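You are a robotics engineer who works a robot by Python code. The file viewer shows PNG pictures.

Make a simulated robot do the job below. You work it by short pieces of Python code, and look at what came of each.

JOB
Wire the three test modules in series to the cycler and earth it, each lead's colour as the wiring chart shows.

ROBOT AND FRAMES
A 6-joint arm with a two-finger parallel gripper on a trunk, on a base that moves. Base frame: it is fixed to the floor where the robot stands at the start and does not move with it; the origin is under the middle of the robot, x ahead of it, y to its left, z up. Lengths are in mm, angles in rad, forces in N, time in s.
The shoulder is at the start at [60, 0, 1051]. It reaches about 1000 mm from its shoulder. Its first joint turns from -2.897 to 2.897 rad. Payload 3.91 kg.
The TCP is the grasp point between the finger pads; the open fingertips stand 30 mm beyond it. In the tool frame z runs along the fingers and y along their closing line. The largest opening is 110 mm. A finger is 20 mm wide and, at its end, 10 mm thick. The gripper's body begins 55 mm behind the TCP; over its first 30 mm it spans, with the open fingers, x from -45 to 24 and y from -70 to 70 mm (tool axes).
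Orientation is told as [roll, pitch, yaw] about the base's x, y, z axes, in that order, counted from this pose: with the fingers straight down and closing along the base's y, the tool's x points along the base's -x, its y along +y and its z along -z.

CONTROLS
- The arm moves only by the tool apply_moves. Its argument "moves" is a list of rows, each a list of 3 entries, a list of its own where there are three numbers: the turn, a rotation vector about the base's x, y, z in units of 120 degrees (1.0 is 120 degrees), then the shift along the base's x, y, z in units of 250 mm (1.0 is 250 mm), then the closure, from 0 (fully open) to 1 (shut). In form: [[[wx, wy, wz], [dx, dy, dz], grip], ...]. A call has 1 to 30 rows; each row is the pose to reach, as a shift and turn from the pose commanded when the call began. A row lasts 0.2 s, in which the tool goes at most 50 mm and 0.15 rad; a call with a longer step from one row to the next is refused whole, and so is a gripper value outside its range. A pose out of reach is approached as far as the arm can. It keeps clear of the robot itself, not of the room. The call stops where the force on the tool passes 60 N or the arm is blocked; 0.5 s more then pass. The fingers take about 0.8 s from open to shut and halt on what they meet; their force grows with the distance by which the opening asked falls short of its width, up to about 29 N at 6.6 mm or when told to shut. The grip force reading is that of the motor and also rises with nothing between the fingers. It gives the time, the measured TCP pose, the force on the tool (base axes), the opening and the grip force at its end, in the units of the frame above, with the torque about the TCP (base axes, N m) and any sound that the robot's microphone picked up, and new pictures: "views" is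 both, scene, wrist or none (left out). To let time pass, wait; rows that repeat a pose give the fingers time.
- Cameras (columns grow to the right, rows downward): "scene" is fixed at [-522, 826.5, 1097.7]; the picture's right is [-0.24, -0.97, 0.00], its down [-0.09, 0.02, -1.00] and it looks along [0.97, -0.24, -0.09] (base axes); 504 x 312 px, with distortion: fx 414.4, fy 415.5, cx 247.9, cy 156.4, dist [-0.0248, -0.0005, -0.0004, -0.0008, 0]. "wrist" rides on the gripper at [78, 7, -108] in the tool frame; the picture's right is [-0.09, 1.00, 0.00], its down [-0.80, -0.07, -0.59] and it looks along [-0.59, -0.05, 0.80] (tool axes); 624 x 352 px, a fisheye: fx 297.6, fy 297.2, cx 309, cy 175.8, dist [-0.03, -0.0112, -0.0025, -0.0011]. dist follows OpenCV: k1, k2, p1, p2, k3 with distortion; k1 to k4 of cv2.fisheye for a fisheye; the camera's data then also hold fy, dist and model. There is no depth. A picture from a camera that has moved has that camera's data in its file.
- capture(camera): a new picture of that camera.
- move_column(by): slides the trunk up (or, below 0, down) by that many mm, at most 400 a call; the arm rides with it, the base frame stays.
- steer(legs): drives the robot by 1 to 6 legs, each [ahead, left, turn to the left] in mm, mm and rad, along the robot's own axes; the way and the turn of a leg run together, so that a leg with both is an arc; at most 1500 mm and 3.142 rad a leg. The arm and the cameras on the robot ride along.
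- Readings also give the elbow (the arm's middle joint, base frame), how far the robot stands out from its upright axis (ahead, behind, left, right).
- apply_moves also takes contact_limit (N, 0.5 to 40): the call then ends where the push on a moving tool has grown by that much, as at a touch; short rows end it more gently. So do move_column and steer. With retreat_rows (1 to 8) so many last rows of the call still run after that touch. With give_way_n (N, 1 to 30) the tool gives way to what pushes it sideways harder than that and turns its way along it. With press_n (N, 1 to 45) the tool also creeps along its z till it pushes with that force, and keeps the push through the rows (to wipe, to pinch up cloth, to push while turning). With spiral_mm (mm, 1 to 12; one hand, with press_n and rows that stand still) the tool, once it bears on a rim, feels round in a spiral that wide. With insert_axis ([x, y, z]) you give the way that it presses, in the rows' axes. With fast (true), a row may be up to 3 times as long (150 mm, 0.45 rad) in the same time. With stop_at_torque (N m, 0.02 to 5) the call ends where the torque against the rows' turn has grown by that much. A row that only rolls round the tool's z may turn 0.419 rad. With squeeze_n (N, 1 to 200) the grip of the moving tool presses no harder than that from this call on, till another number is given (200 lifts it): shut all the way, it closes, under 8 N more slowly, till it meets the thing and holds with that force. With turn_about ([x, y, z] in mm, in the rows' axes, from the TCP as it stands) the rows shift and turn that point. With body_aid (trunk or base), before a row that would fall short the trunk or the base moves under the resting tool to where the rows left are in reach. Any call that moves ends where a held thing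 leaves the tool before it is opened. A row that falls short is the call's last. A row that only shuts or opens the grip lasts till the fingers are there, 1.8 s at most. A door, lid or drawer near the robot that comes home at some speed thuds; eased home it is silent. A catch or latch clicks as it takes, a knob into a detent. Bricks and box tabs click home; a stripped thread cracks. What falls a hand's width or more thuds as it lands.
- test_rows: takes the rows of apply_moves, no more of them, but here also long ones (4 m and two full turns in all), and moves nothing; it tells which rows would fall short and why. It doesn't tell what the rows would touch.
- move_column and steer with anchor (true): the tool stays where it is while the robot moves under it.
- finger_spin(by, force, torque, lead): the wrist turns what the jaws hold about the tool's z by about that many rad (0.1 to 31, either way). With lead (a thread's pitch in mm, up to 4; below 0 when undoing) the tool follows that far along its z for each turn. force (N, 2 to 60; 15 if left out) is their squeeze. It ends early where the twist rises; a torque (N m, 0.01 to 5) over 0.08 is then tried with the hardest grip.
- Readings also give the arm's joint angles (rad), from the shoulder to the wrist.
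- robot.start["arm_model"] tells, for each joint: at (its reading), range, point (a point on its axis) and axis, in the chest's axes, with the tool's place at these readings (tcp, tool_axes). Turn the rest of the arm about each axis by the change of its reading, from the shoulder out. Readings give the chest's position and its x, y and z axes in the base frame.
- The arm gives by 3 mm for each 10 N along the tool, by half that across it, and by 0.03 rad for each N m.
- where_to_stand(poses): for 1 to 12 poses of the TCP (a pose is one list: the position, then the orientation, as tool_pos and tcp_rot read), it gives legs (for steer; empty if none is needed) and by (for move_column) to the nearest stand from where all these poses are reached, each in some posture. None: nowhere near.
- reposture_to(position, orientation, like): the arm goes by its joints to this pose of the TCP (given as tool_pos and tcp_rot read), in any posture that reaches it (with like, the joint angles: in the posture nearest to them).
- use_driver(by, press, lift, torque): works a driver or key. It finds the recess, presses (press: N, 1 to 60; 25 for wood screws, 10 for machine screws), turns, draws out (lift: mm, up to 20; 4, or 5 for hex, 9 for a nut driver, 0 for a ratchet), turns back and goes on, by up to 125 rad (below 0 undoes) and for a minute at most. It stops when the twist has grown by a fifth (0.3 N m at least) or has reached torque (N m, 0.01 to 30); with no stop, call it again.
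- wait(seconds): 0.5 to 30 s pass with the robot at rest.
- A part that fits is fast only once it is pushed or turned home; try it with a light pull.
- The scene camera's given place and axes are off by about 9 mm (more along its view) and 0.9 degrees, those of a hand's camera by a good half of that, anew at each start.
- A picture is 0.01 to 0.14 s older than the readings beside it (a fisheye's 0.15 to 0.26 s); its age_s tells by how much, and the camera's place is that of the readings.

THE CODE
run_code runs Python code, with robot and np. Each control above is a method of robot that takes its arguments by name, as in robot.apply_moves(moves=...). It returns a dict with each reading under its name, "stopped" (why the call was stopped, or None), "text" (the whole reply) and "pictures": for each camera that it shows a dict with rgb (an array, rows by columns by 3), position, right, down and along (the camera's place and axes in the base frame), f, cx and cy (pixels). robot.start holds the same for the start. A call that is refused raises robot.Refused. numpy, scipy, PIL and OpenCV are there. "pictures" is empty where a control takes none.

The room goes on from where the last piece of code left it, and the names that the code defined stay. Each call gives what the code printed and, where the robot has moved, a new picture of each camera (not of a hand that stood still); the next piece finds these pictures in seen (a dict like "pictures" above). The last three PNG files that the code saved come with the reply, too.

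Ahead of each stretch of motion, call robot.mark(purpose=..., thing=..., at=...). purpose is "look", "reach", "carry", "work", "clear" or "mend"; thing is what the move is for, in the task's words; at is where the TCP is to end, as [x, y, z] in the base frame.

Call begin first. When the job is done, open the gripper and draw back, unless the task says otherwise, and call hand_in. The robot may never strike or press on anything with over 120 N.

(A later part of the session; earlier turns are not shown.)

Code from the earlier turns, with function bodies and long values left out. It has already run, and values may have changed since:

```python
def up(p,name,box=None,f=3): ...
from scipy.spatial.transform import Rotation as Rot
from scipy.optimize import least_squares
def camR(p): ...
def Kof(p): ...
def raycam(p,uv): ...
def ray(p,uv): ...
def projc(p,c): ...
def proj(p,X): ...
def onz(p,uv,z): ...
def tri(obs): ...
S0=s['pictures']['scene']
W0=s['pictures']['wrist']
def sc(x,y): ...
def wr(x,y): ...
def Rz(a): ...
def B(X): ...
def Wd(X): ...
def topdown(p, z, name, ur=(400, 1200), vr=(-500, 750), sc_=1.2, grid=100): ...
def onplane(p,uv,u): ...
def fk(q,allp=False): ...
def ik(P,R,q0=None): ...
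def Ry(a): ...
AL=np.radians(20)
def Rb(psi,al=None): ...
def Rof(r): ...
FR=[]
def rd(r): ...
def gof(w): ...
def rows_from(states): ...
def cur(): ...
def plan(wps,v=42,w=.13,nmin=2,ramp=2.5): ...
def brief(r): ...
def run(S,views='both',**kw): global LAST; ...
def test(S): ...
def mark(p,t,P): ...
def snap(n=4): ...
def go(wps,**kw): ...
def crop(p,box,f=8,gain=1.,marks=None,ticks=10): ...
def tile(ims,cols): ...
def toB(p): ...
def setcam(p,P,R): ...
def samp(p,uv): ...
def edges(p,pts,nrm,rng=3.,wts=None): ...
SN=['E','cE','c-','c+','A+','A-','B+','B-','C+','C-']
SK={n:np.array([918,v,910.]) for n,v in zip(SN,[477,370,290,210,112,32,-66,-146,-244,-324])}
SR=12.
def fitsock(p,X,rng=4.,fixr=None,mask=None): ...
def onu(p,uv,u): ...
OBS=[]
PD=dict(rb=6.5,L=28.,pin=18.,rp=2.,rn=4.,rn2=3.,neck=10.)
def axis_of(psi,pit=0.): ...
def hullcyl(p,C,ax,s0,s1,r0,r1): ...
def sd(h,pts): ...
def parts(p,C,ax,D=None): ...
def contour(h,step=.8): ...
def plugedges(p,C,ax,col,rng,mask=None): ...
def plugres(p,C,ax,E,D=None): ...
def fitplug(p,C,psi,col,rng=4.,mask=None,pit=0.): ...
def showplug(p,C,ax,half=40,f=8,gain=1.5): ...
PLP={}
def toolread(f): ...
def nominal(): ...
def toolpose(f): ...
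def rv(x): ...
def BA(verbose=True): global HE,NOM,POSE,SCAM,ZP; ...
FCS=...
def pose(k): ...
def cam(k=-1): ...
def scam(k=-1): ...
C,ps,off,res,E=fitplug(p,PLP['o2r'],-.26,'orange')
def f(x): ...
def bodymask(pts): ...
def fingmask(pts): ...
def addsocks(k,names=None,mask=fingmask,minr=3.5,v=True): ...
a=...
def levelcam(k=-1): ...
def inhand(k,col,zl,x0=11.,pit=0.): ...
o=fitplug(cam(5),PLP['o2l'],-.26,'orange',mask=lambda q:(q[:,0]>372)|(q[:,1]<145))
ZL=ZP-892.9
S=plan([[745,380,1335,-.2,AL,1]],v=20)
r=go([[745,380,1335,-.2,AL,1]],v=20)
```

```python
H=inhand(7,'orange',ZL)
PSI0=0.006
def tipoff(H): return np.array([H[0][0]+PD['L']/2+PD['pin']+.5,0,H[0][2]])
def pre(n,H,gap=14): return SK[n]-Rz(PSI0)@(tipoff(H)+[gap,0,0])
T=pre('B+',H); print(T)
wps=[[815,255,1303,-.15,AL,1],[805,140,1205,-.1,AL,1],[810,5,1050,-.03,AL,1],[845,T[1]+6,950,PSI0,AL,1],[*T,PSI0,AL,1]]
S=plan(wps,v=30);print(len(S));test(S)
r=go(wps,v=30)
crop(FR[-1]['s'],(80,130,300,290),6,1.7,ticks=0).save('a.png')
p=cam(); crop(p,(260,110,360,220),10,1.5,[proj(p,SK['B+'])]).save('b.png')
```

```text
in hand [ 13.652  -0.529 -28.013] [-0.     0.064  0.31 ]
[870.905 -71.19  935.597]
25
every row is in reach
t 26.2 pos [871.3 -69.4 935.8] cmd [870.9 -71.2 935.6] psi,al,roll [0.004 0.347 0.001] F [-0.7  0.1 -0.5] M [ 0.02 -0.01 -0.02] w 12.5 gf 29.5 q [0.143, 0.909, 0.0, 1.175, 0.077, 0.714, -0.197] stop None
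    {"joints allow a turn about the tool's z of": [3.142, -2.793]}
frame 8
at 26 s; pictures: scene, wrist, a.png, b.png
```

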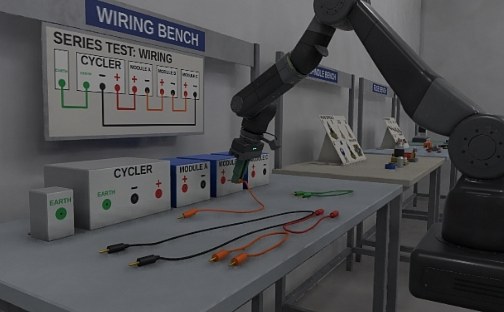

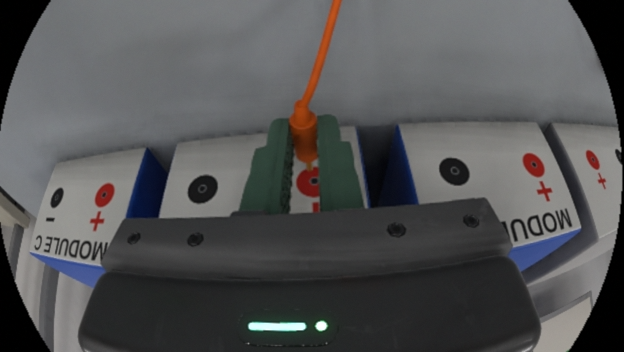

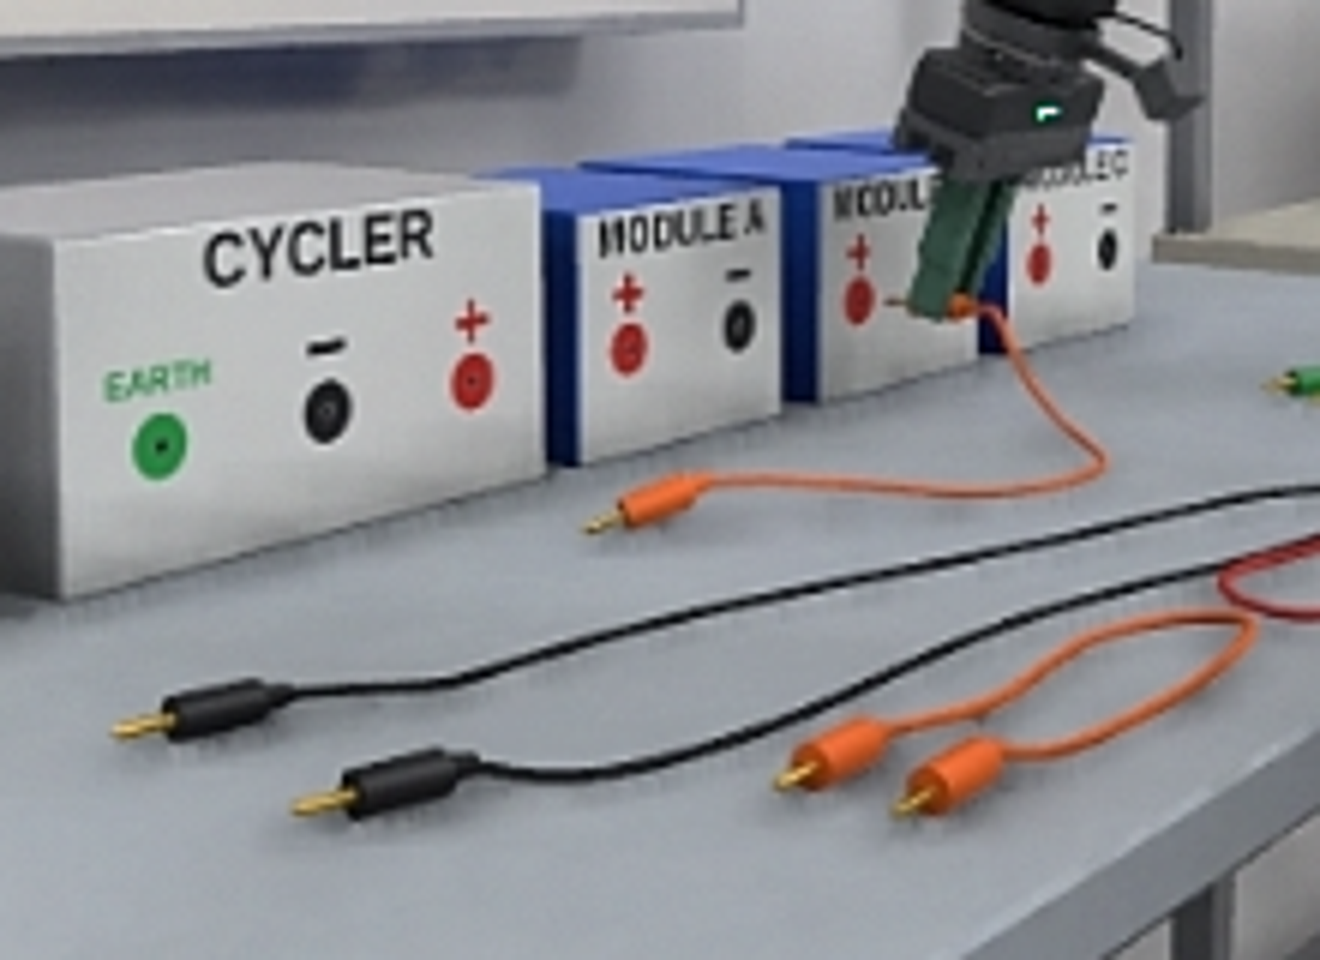

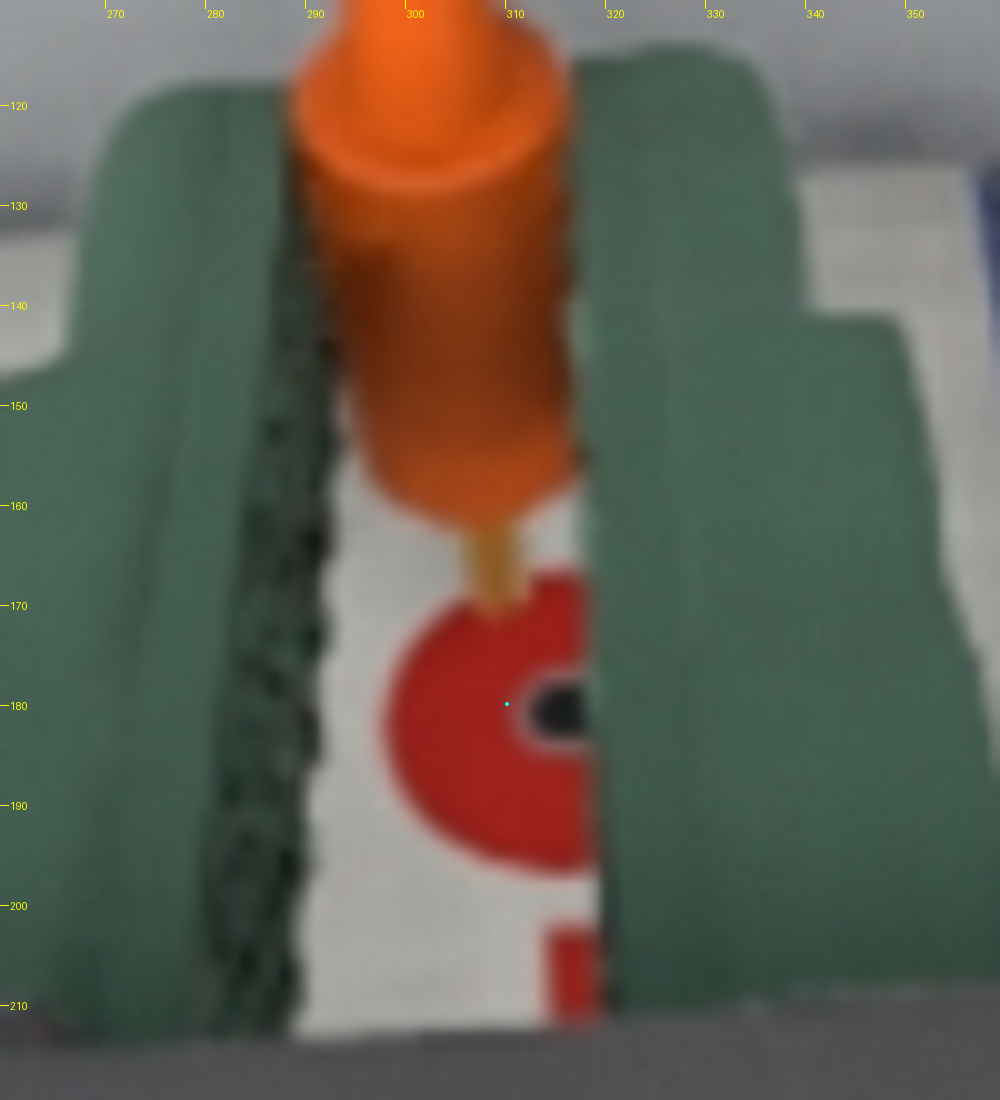

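```python
def addsocks(k,names=None,mask=fingmask,minr=3.5,v=True,rng=4.):
    k=k%len(FR); p=cam(k)
    for n in names or SN:
        if any(o[0]==k and o[1]==n for o in OBS): continue
        a=np.linspace(0,6.28,24); uv=proj(p,SK[n]+SR*np.c_[0*a,np.cos(a),np.sin(a)]); c=uv.mean(0); rr=np.linalg.norm(uv-c,axis=1).min()
        if mask(uv).mean()<.3 or np.hypot(c[0]-309,c[1]-176)>292 or not 10<c[1]<340 or rr<minr: continue
        o=fitsock(p,SK[n],max(rng,rr*.6),mask=mask)
        if o is None: continue
        good=o[2]<.25 and abs(o[1]-SR)<.6 and np.linalg.norm(o[0]-SK[n])<9
        if v: print(k,n,(o[0]-SK[n]).round(2),round(o[1],2),round(o[2],2),o[3],good)
        if good: OBS.append((k,n,o[4],.25))
slit=lambda q:(q[:,0]>293)&(q[:,0]<316.5)&(q[:,1]<208)&((q[:,1]>174)|(np.abs(q[:,0]-309)>5))
addsocks(8); addsocks(8,['B+'],slit); addsocks(7,minr=2.5); addsocks(6,minr=2.5)
BA()
```

```text
8 c+ [0.   2.82 0.99] 11.74 0.02 48 True
8 A+ [0.   2.82 1.12] 11.9 0.01 48 True
8 A- [0.   3.28 1.22] 11.89 0.08 48 True
8 B- [0.   4.42 1.34] 11.67 0.07 25 True
8 C+ [0.   5.51 1.36] 11.68 0.08 48 True
8 C- [0.   6.11 1.46] 11.43 0.13 48 True
8 B+ [0.   3.54 1.29] 11.68 0.05 19 True
7 E [0.   0.37 0.28] 11.43 0.02 48 True
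7 cE [0.   1.08 0.04] 11.03 0.03 41 False
7 c- [0.   1.24 0.7 ] 11.2 0.25 48 False
7 c+ [0.   1.69 0.63] 11.02 0.35 48 False
6 A+ [0.   2.65 3.8 ] 11.23 0.19 48 False
6 A- [0.   4.61 4.76] 10.94 0.18 48 False
1 g1 [0.19 0.47]
2 g1 [-0.67 -0.14]
cost 28.41611148656132 216
he [-3.375  1.005 -1.015  0.042 -0.688 -0.37 ] [0.287 0.186 0.712 0.082 0.139 0.11 ]
scene [-7.758  2.324 -1.767 -0.409  0.91   0.792]
u,slope,zs,zp,hw,zt [927.815  -3.167 908.875 866.166   9.489  29.721] [0.651 0.558 0.747 0.868 0.132 0.616]
v [ 481.109  370.87   290.719  210.859  111.127   31.162  -68.664 -148.217 -247.339 -326.777] [-110.24   -80.15   -79.86   -99.732  -79.965  -99.826  -79.552  -99.122  -79.438]
[[-0.056  0.024 -0.137 -0.008  0.005  0.004]
 [-0.08  -0.024 -0.181  0.057  0.026 -0.077]
 [-0.07  -0.124 -0.056 -0.034  0.023 -0.009]
 [-0.223 -1.612 -0.147 -0.012  0.008 -0.096]]
at 26 s; pictures: none, as the robot has not moved
```

```python
VN=np.cumsum([0,110,80,80,100,80,100,80,100,80])*-1.+400
def toolpose(f):
    P,R=toolread(f);p=toB(f['w']); R2=camR(p)@NOM[1].T; P2=p['position']-R2@NOM[0]
    if f['cmd'] is None or np.linalg.norm(f['cmd'][:3]-P)>4: return (P+P2)/2,Rot.from_matrix([R,R2]).mean().as_matrix()
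    return (P+P2)/2*.6+.4*(f['cmd'][:3]+[0,0,.6]),Rot.from_matrix([R,R2]).mean().as_matrix()
XB=None
def BA(verbose=True):
    global NOM,HE,SCAM,ZP,POSE,PSI0
    NOM=nominal()
    fs=sorted({o[0] for o in OBS if o[0]!='s'}); TP={k:toolpose(FR[k]) for k in fs}; pn=list(PLP); sb=toB(S0); Rs=camR(sb)
    x0=np.r_[np.zeros(12),928,0,909,866,9.5,30,80,0,np.ravel([PLP[n][:2] for n in pn]),np.zeros(6*len(fs))]
    by={k:[o for o in OBS if o[0]==k] for k in fs+['s']}
    def un(x):
        he=(NOM[0]+x[:3],rv(x[3:6]/100)@NOM[1]); scm=setcam(sb,sb['position']+x[6:9],rv(x[9:12]/100)@Rs)
        pts={n:np.array([x[12]+x[13]*VN[i]/400,x[18]+VN[i]*(1+x[19]/400),x[14]]) for i,n in enumerate(SN)}
        pts.update({n:np.r_[x[20+2*i:22+2*i],x[15]] for i,n in enumerate(pn)})
        d=x[20+2*len(pn):].reshape(-1,6); po={k:(TP[k][0]+d[i,:3],rv(d[i,3:]/100)@TP[k][1]) for i,k in enumerate(fs)}
        return he,scm,pts,po,d
    def f(x,v=False):
        he,scm,pts,po,d=un(x); r=[]
        for k,os_ in by.items():
            X=np.array([pts[o[1]] for o in os_]); uv=np.array([o[2] for o in os_]); sg=np.array([o[3] for o in os_])[:,None]
            if k=='s': e=proj(scm,X)-uv
            else: P,R=po[k]; e=projc(W0,((X-P)@R-he[0])@he[1])-uv
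            r.append((e/sg).ravel())
            if v:
                for o,e_ in zip(os_,e):
                    if np.abs(e_).max()>.45: print(k,o[1],e_.round(2))
        X=np.array([[a*x[16],b*w_/2,x[17]] for w_,(a,b),uv,sg in FCS]); e=projc(W0,(X-he[0])@he[1])-np.array([c[2] for c in FCS]); r.append((e/np.array([c[3] for c in FCS])[:,None]).ravel())
        return np.r_[np.concatenate(r),x[:3]/3,x[3:6]/.55,x[6:9]/7,x[9:12]/1.,(x[16]-10)/.5,(x[17]-30)/.6,x[19]/.2,(d/[.65,.65,.65,.15,.15,.15]).ravel()]
    o=least_squares(f,x0,loss='soft_l1',f_scale=1.5); x=o.x; sg=np.sqrt(np.diag(np.linalg.inv(o.jac.T@o.jac)))
    if verbose: f(x,True)
    HE,SCAM,pts,POSE,d=un(x); ZP=x[15]; PSI0=-x[13]/400
    for n in SN: SK[n]=pts[n]
    for n in pn: PLP[n]=pts[n]
    print('cost',o.cost,len(o.fun)); print('he',HE[0],x[3:6],sg[:6]);print('u,slope,zs,zp,hw,zt,v,scale',x[12:20],sg[12:20]); print(d[-5:])
p=cam(5);o=fitplug(p,PLP['o2l'],-.26,'orange',mask=lambda q:(q[:,0]>372)|(q[:,1]<145)); OBS.append((5,'o2l',proj(p,o[0]),.3))
p=cam(4);o=fitplug(p,PLP['o2l'],-.26,'orange',mask=lambda q:(q[:,0]>378)|(q[:,1]<135)); OBS.append((4,'o2l',proj(p,o[0]),.4))
addsocks(4,minr=2.5);addsocks(5,minr=2.5)
BA()
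print(pose(4)[0],pose(5)[0],pose(8)[0])
P,R=pose(5); print('plug rel. TCP at grasp', Rb(0)@R.T@(PLP['o2r']-P))
ZL=(Rb(0)@R.T@(PLP['o2r']-P))[2]
H=inhand(7,'orange',ZL)
P,R=pose(8); print('hole rel. TCP',Rb(0)@R.T@(SK['B+']-P),'tip',tipoff(H), onz(levelcam(8),(309.3,169.3),ZL))
p=scam(8); ax=R@Rb(0).T@[1,0,0]; Cw=P+R@Rb(0).T@H[0]
crop(p,(210,165,255,195),24,1.7,np.r_[np.concatenate([contour(h,.7)[0] for h in parts(p,Cw,ax)]),[proj(p,SK['B+'])]]).save('a.png')
```

```text
4 A- [ 0.    1.74 -0.67] 11.27 0.23 48 False
5 A- [ 0.    1.99 -0.67] 11.33 0.04 48 False
2 g1 [-0.55 -0.14]
2 g2 [ 0.47 -0.21]
cost 23.688774451629584 221
he [  75.302    8.663 -109.587] [ 0.102 -0.745 -0.385] [0.304 0.201 0.701 0.087 0.152 0.118]
u,slope,zs,zp,hw,zt,v,scale [928.213  -3.763 908.791 866.02    9.493  29.776  80.913   0.009] [0.539 0.492 0.735 0.824 0.134 0.604 0.417 0.192]
[[ 0.196  0.098  1.357  0.004 -0.017  0.023]
 [-0.279  0.164 -0.165 -0.023  0.005  0.036]
 [-0.089 -0.058 -0.449  0.077  0.045 -0.107]
 [-0.093  0.083 -0.041  0.017  0.025  0.013]
 [-0.378 -1.581  0.34  -0.064 -0.005 -0.129]]
[850.268 373.819 897.746] [849.474 374.634 892.18 ] [870.417 -72.053 936.714]
plug rel. TCP at grasp [ 11.096  -0.527 -26.154]
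in hand [ 11.61   -0.364 -26.154] [ 0.001 -0.155  0.257]
hole rel. TCP [ 59.274   2.802 -27.797] tip [ 42.11    0.    -26.154] [ 42.511  -0.197 -26.154]
at 26 s; pictures: a.png
```

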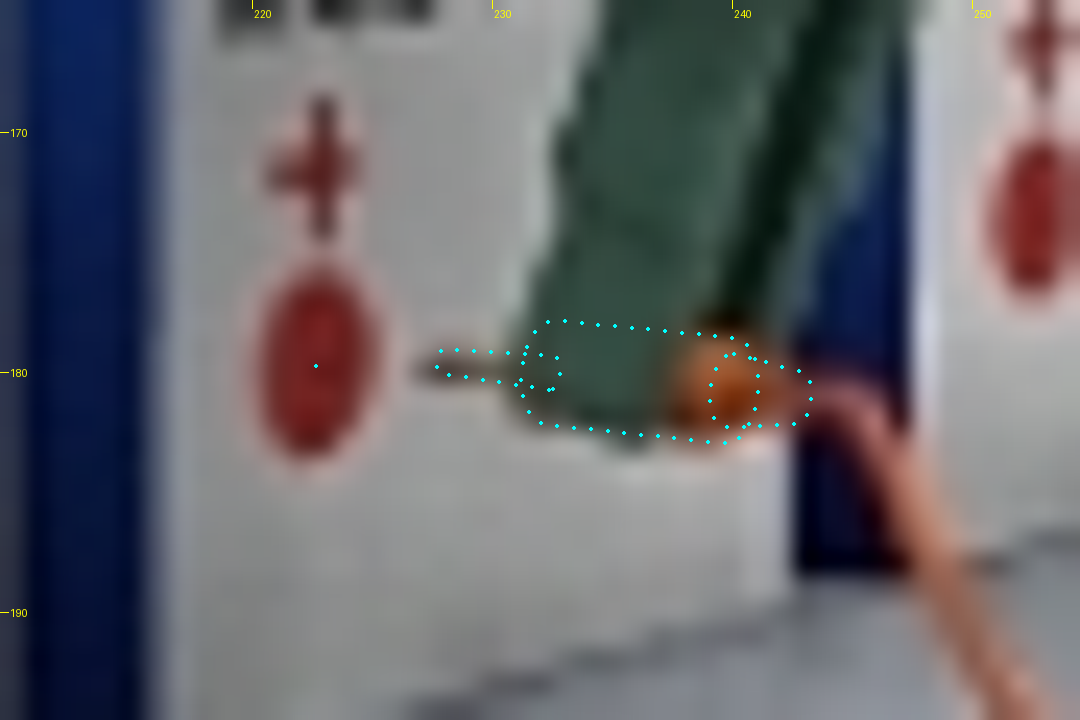

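```python
def step(d,psi=None,g=None,dal=0):
    a=cur(); a[:3]+=Rz(a[3])@np.array(d,float); a[4]+=dal
    if psi is not None:a[3]=psi
    if g is not None:a[5]=g
    return a
mark('work','orange plug into module B +',SK['B+']+[-26,0,27])
r=go([step([13,2.85,-1.1],psi=.009)],v=10)
crop(FR[-1]['w'],(280,140,340,205),14,1.6).save('a.png')
crop(FR[-1]['s'],(210,165,255,195),24,1.7).save('b.png')
def locate(k=-1,v=True,extra=None):
    # tool pose from the sockets in one picture
    k=k%len(FR); P0,R_0=toolpose(FR[k]); p=setcam(FR[k]['w'],P0+R_0@HE[0],R_0@HE[1]); ob=[]
    for n in SN:
        mask=slit if n==extra else fingmask
        a=np.linspace(0,6.28,24); uv=proj(p,SK[n]+SR*np.c_[0*a,np.cos(a),np.sin(a)]); c=uv.mean(0); rr=np.linalg.norm(uv-c,axis=1).min()
        if mask(uv).mean()<.25 or np.hypot(c[0]-309,c[1]-176)>292 or rr<4: continue
        o=fitsock(p,SK[n],max(3,rr*.4),mask=mask)
        if o is not None and o[2]<.25 and abs(o[1]-SR)<.6 and np.linalg.norm(o[0]-SK[n])<7: ob.append((n,o[4]))
    X=np.array([SK[n] for n,_ in ob]);uv=np.array([u for _,u in ob])
    f=lambda d:np.r_[((projc(W0,((X-P0-d[:3])@(rv(d[3:]/100)@R_0)-HE[0])@HE[1])-uv)/.25).ravel(),d/[1,1,1,.2,.2,.2]]
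    o=least_squares(f,np.zeros(6),loss='soft_l1')
    if v: print('locate',[n for n,_ in ob],o.x.round(2),'res',np.abs(o.fun[:-6]).max().round(2)*.25)
    return P0+o.x[:3],rv(o.x[3:]/100)@R_0
P,R=locate(extra='B+'); print(P,'hole rel',Rb(0)@R.T@(SK['B+']-P))
```

```text
t 27.2 pos [883.  -68.1 934.9] cmd [883.9 -68.3 934.5] psi,al,roll [0.004 0.347 0.001] F [-0.6 -0.   1. ] M [-0.01  0.01 -0.02] w 12.5 gf 29.0 q [0.134, 0.932, 0.0, 1.131, 0.072, 0.735, -0.183] stop None
    {"joints allow a turn about the tool's z of": [3.142, -2.793]}
frame 9
locate ['c+', 'A+', 'A-', 'B+', 'B-', 'C+'] [-1.81 -0.19  0.99  0.02 -0.   -0.15] res 0.1725
[881.985 -68.337 936.222] hole rel [ 47.702  -0.876 -27.32 ]
at 27 s; pictures: scene, wrist, a.png, b.png
```

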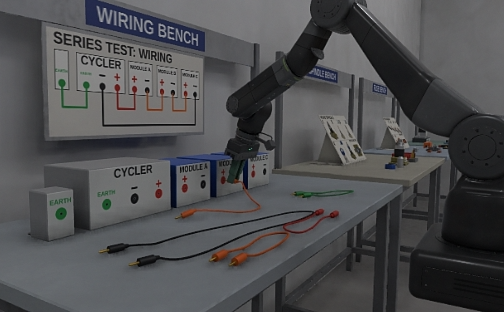

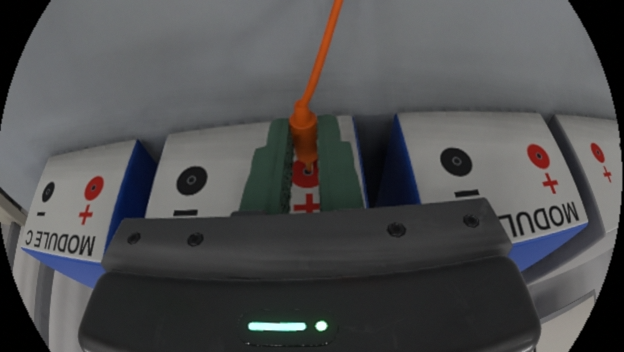

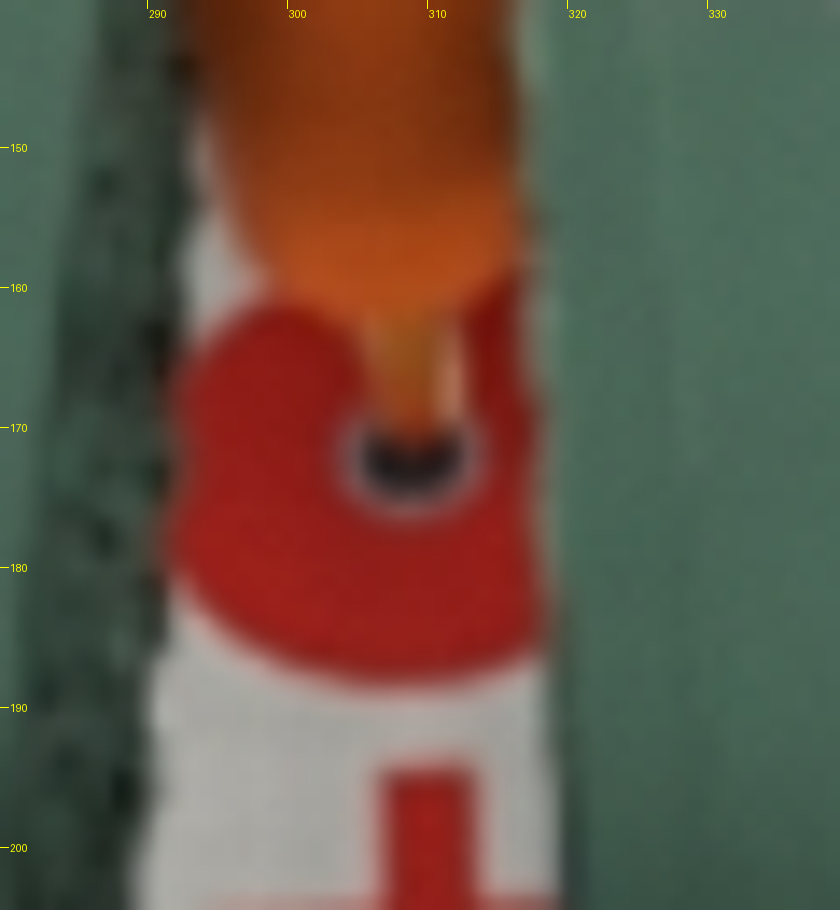

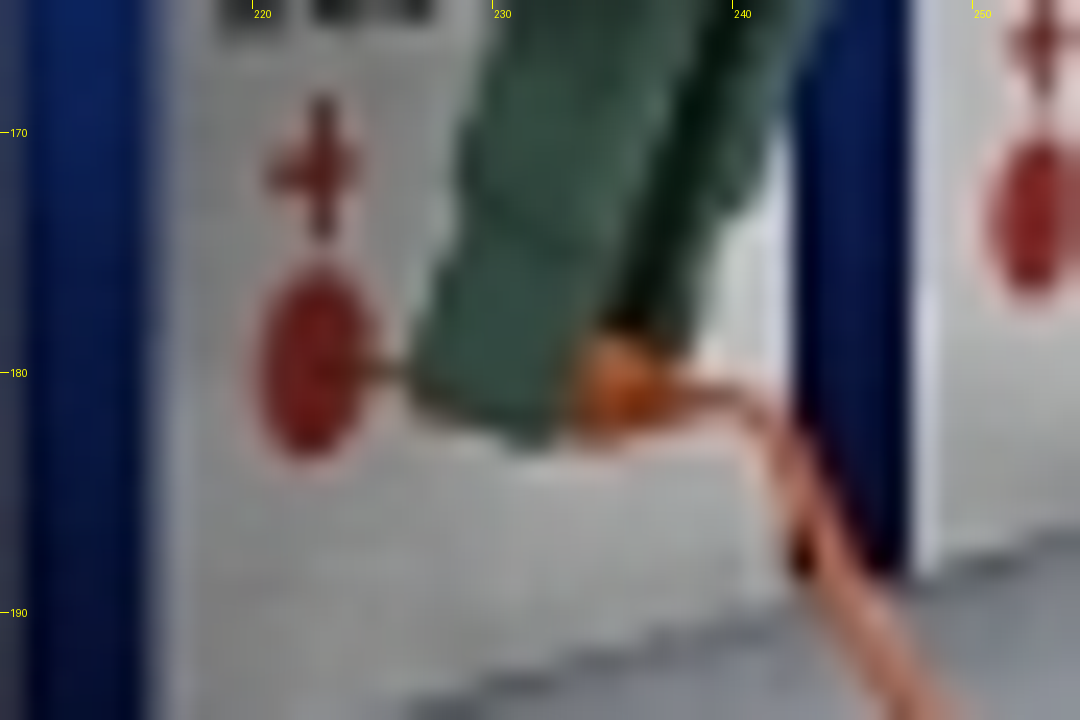

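```python
S=[step([x,-.5,-.3]) for x in [2.5,5,8,11,14,17,20,22.5,25]]
r=run(S,contact_limit=14); print(r['text']); FR[-1]['w'],FR[-1]['s'],_=snap(3)
tile([crop(FR[-1]['w'],(270,95,350,205),8,1.6),crop(FR[-1]['s'],(210,165,255,195),18,1.7)],2).save('a.png')
P,R=locate(); print(P,'hole rel',Rb(0)@R.T@(SK['B+']-P))
```

```text
t 33.3 pos [905.3 -68.3 935.3] cmd [908.9 -68.5 934.2] psi,al,roll [0.003 0.339 0.002] F [-10.9  -0.7   0.6] M [0.03 0.21 0.01] w 12.5 gf 29.1 q [0.133, 0.979, 0.0, 1.035, 0.065, 0.794, -0.175] stop None
    {"joints allow a turn about the tool's z of": [3.142, -2.793], 'heard': 'snap'}
frame 10
time: 33.3
tool_pos: [696.6, 582.2, 935.3]
tcp_rot: [0.002, -0.339, 0.774]
ft_force: [-7.3, -8.1, 0.6]
moment: [-0.13, 0.17, 0.01]
width: 12.5
gripper_force: 29.1
joint angles: [0.133, 0.979, 0.0, 1.035, 0.065, 0.794, -0.175]
elbow: [365.3, 405.9, 1332.1]
joints allow a turn about the tool's z of: [3.142, -2.793]
trunk travel left (down, up): [-466.0, 74.0]
robot x, y, heading: [58.6, 168.8, 0.771]
stands out: [768.0, 280.0, 280.0, 280.0]
chest position: [60.3, 169.2, 1050.8]
chest axes: [[0.7175, 0.6966, -0.0008], [-0.6966, 0.7175, 0.0004], [0.0008, 0.0003, 1.0]]
heard: snap
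locate ['A+', 'A-', 'B-'] [-4.79 -0.49  0.47 -0.12  0.    0.03] res 0.0825
[901.516 -68.91  935.514] hole rel [ 28.401  -0.278 -26.411]
at 33 s; pictures: scene, wrist, a.png
```

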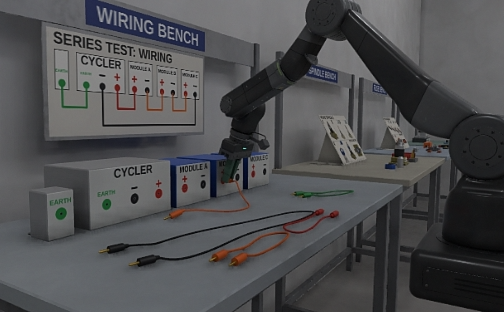

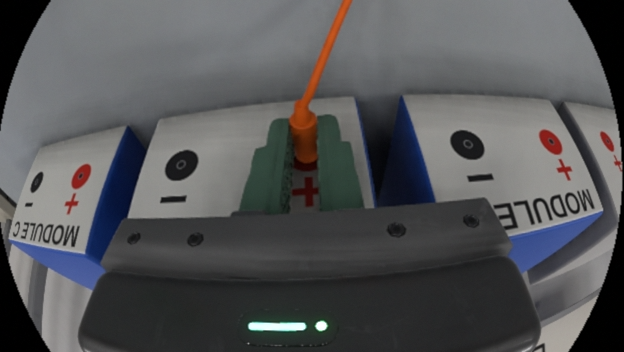

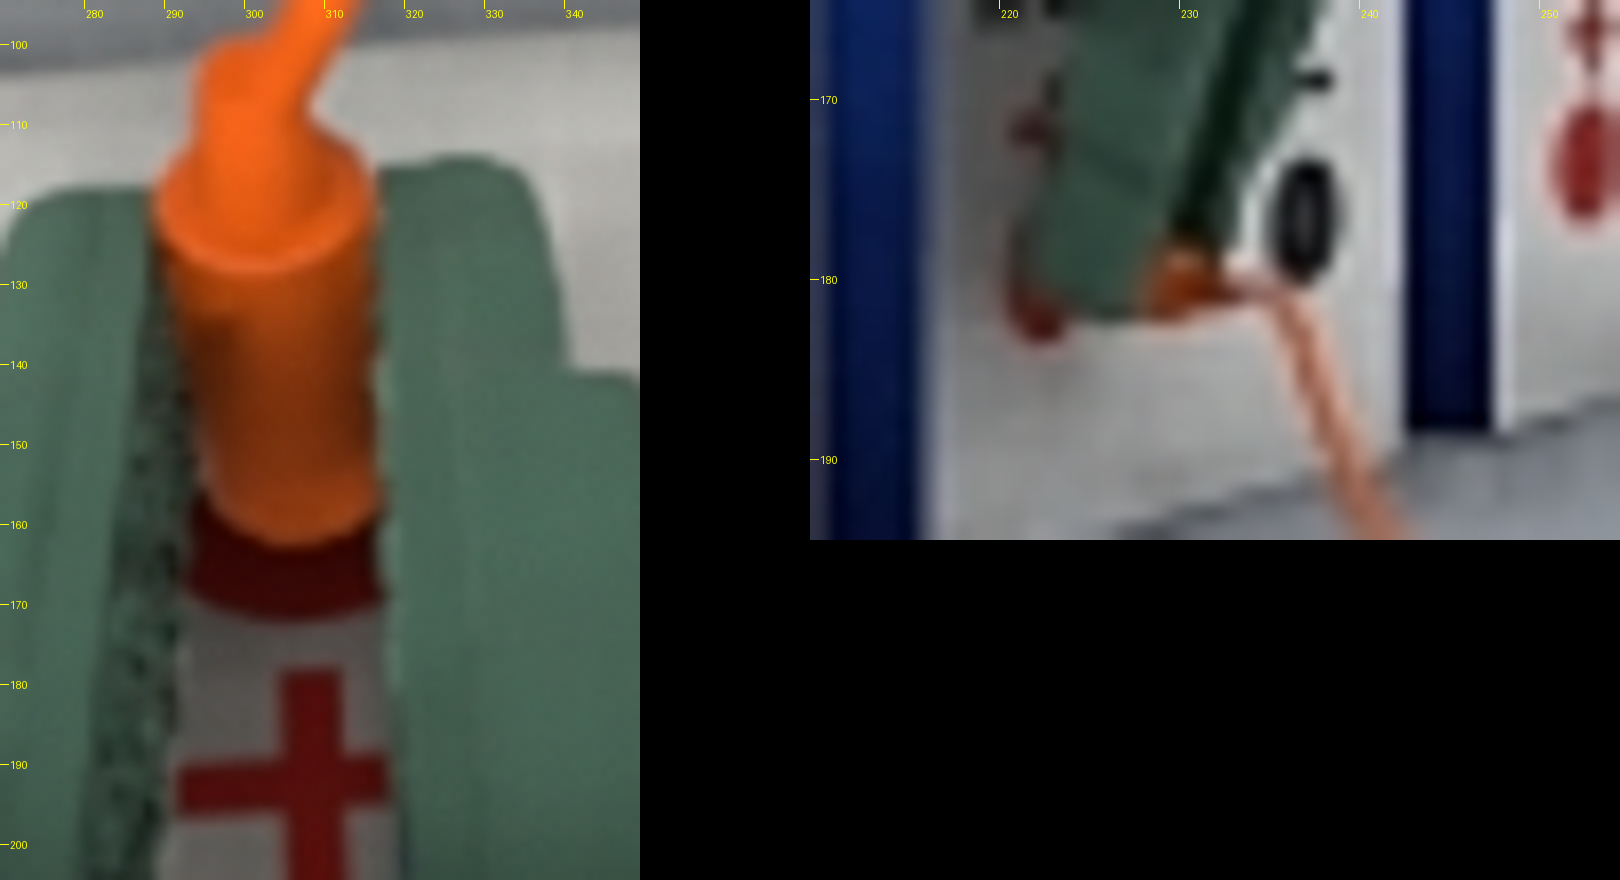

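```python
r=run([step([2,0,0])]); FR[-1]['w'],FR[-1]['s'],_=snap(2)
P,R=locate(); print(P,'hole rel',Rb(0)@R.T@(SK['B+']-P))
F=B(r['ft_force'])[0]
if F<-14:
    r=run([step([-3,0,0]),step([-6,0,0])]); FR[-1]['w'],FR[-1]['s'],_=snap(2)
    P,R=locate(); print(P,'hole rel',Rb(0)@R.T@(SK['B+']-P))
tile([crop(FR[k]['w'],(270,95,350,205),6,1.6) for k in (-3,-2,-1)],3).save('a.png')
```

```text
t 37.7 pos [905.4 -68.3 935.4] cmd [910.9 -68.5 934.2] psi,al,roll [0.004 0.332 0.   ] F [-18.7   1.9   1. ] M [-0.02  0.26  0.06] w 12.5 gf 28.8 q [0.133, 0.983, 0.0, 1.03, 0.065, 0.801, -0.175] stop None
    {"joints allow a turn about the tool's z of": [3.142, -2.793]}
frame 11
locate ['A+', 'A-', 'B-', 'C+', 'C-'] [-0.81 -0.74  0.96 -0.09 -0.   -0.03] res 0.05
[904.397 -68.852 935.678] hole rel [ 25.672  -0.314 -26.463]
t 38.3 pos [905.1 -68.3 935.1] cmd [904.9 -68.6 934.2] psi,al,roll [ 0.004  0.341 -0.   ] F [-3.7 -0.9 -0.2] M [-0.01  0.12  0.02] w 12.5 gf 29.4 q [0.133, 0.974, 0.0, 1.044, 0.065, 0.784, -0.176] stop None
    {"joints allow a turn about the tool's z of": [3.142, -2.793]}
frame 12
locate ['A+', 'A-', 'B-', 'C+'] [-0.52 -0.22  0.44  0.02  0.   -0.02] res 0.035
[904.18  -68.901 935.459] hole rel [ 25.659  -0.303 -26.461]
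at 38 s; pictures: scene, wrist, a.png
```

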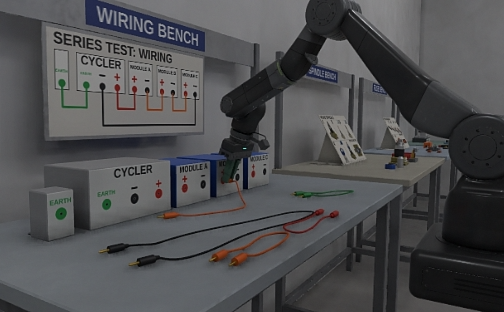

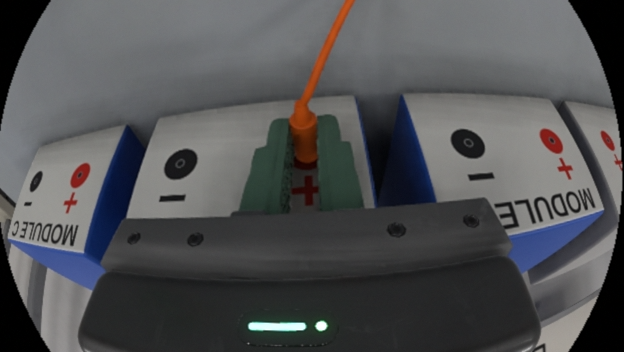

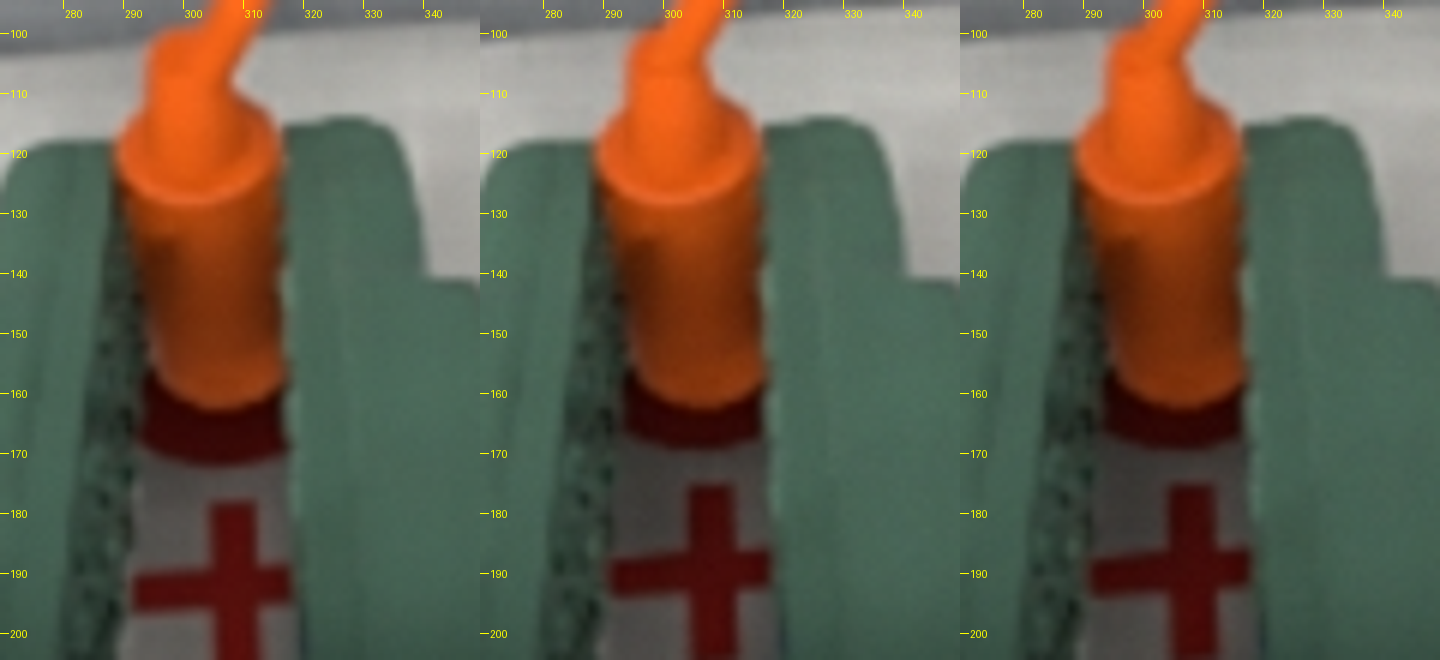

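```python
for k,uv in [(8,(189,213)),(9,(187,213)),(10,(177,214)),(12,(170,214))]:
    p=scam(k); o=fitplug(p,onz(p,uv,ZP),1.3,'orange',3.); print(k,o[0],o[1:4])
r=run([step([-3,0,0])]); 
p=dict(SCAM,rgb=r['pictures']['scene']['rgb'])
def topB(p,name,ur=(480,980),vr=(-450,650),sc_=1.3,z=None,grid=50,gain=1.4):
    q=dict(p); q['rgb']=np.clip(np.asarray(p['rgb'],float)*gain,0,255)
    for k in('position','right','down','along'): q[k]=Wd(p[k])
    return topdown(q,ZP if z is None else z,name,ur,vr,sc_,grid)
topB(p,'a.png')
```

```text
8 [842.318 194.766 866.02 ] (np.float64(1.6873695244397013), np.float64(0.03833007750212966), np.float64(0.06916563149449365))
9 [845.992 200.372 866.02 ] (np.float64(1.7246156609947503), np.float64(0.03648978046582868), np.float64(0.07087266725478941))
10 [865.949 217.853 866.02 ] (np.float64(1.7778482758126326), np.float64(0.053119996277645194), np.float64(0.06579598958555155))
12 [868.004 235.466 866.02 ] (np.float64(1.200288471916009), np.float64(-0.007175813203386908), np.float64(0.10112032138121894))
t 38.7 pos [904.9 -68.3 934.9] cmd [901.9 -68.6 934.2] psi,al,roll [ 0.003  0.348 -0.   ] F [ 4.2 -0.4 -1. ] M [-0.03 -0.06 -0.03] w 12.5 gf 29.3 q [0.133, 0.97, 0.0, 1.054, 0.066, 0.771, -0.178] stop None
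    {"joints allow a turn about the tool's z of": [3.142, -2.793]}
frame 13
at 39 s; pictures: scene, wrist, a.png
```

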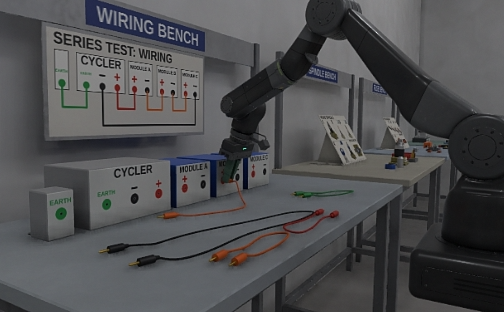

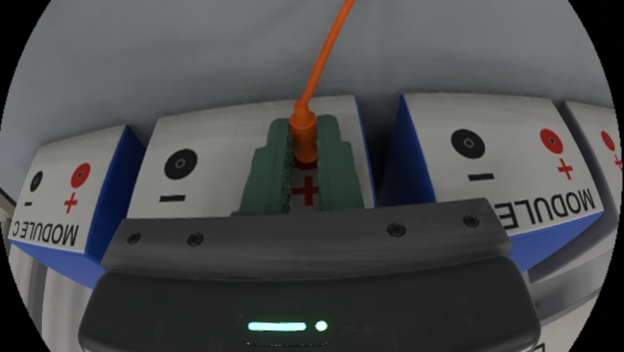

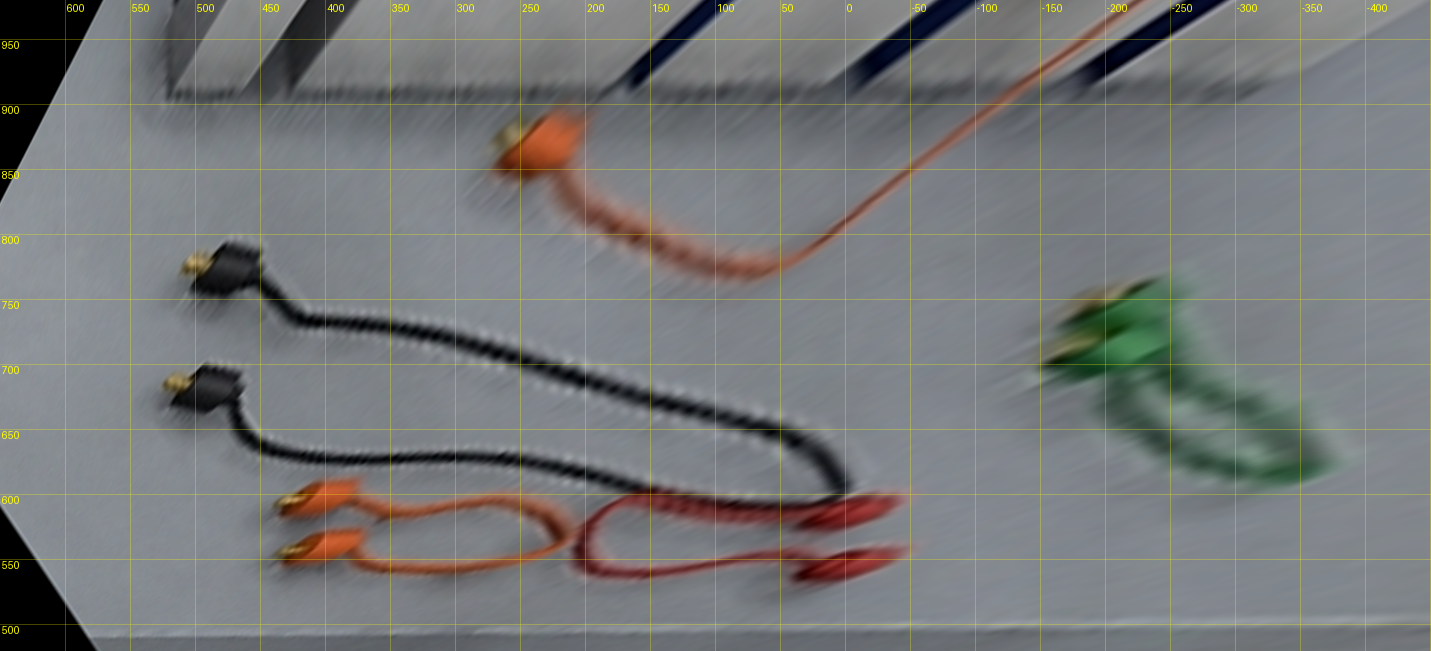

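```python
tc=setcam(FR[-1]['w'],HE[0],HE[1])
for uv in [(122,219),(486,197.5)]: print(onz(tc,uv,-55),onu(tc,uv,24))
for uv in [(100,262),(512,245),(78,330),(541,326)]: print(onu(tc,uv,24))
mark('clear','orange plug in module B +',[870,-69,1000])
a=step([1.3,0,0],g=gof(34)); r=run([a],views=None)
ps=1.05; Cg=np.array([855,238,ZP]); Hh=Cg-20*axis_of(ps)
mark('reach','orange lead, second plug',[*(Cg-11*axis_of(ps))[:2],892])
wps=[[a[0]-14,a[1],a[2]+36,.009,AL,gof(34)],[845,70,1000,.5,AL,gof(44)],[Hh[0],Hh[1],960,ps,AL,gof(50)]]
r=go(wps,v=36)
topB(cam(),'a.png',(760,960),(130,330),5,grid=20)
crop(FR[-1]['s'],(110,110,290,250),7,1.7,ticks=0).save('b.png')
```

```text
[ 22.466 -54.763 -55.   ] [ 24.    -52.922 -56.585]
[ 22.544  54.588 -55.   ] [ 24.     53.32  -56.507]
[ 24.    -52.76  -73.745]
[ 24.     53.106 -74.136]
[ 24.    -50.628 -95.815]
[ 24.     51.509 -97.085]
t 39.3 pos [902.5 -69.  933.7] cmd [903.2 -68.6 934.2] psi,al,roll [0.013 0.35  0.001] F [-0.7 -0.2  0.3] M [ 0.01  0.01 -0.02] w 33.5 gf 0.2 q [0.134, 0.969, 0.0, 1.056, 0.072, 0.77, -0.19] stop None
    {"joints allow a turn about the tool's z of": [3.142, -2.793]}
t 42.7 pos [845.5 220.6 961.3] cmd [845.  220.7 960. ] psi,al,roll [1.048 0.348 0.005] F [-0.9  1.4 -0.8] M [-0.02 -0.02 -0.02] w 49.6 gf 0.1 q [-0.241, 0.862, 0.0, 1.141, 0.318, 0.92, -0.974] stop None
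    {"joints allow a turn about the tool's z of": [3.84, -1.92]}
frame 14
at 43 s; pictures: scene, wrist, a.png, b.png
```

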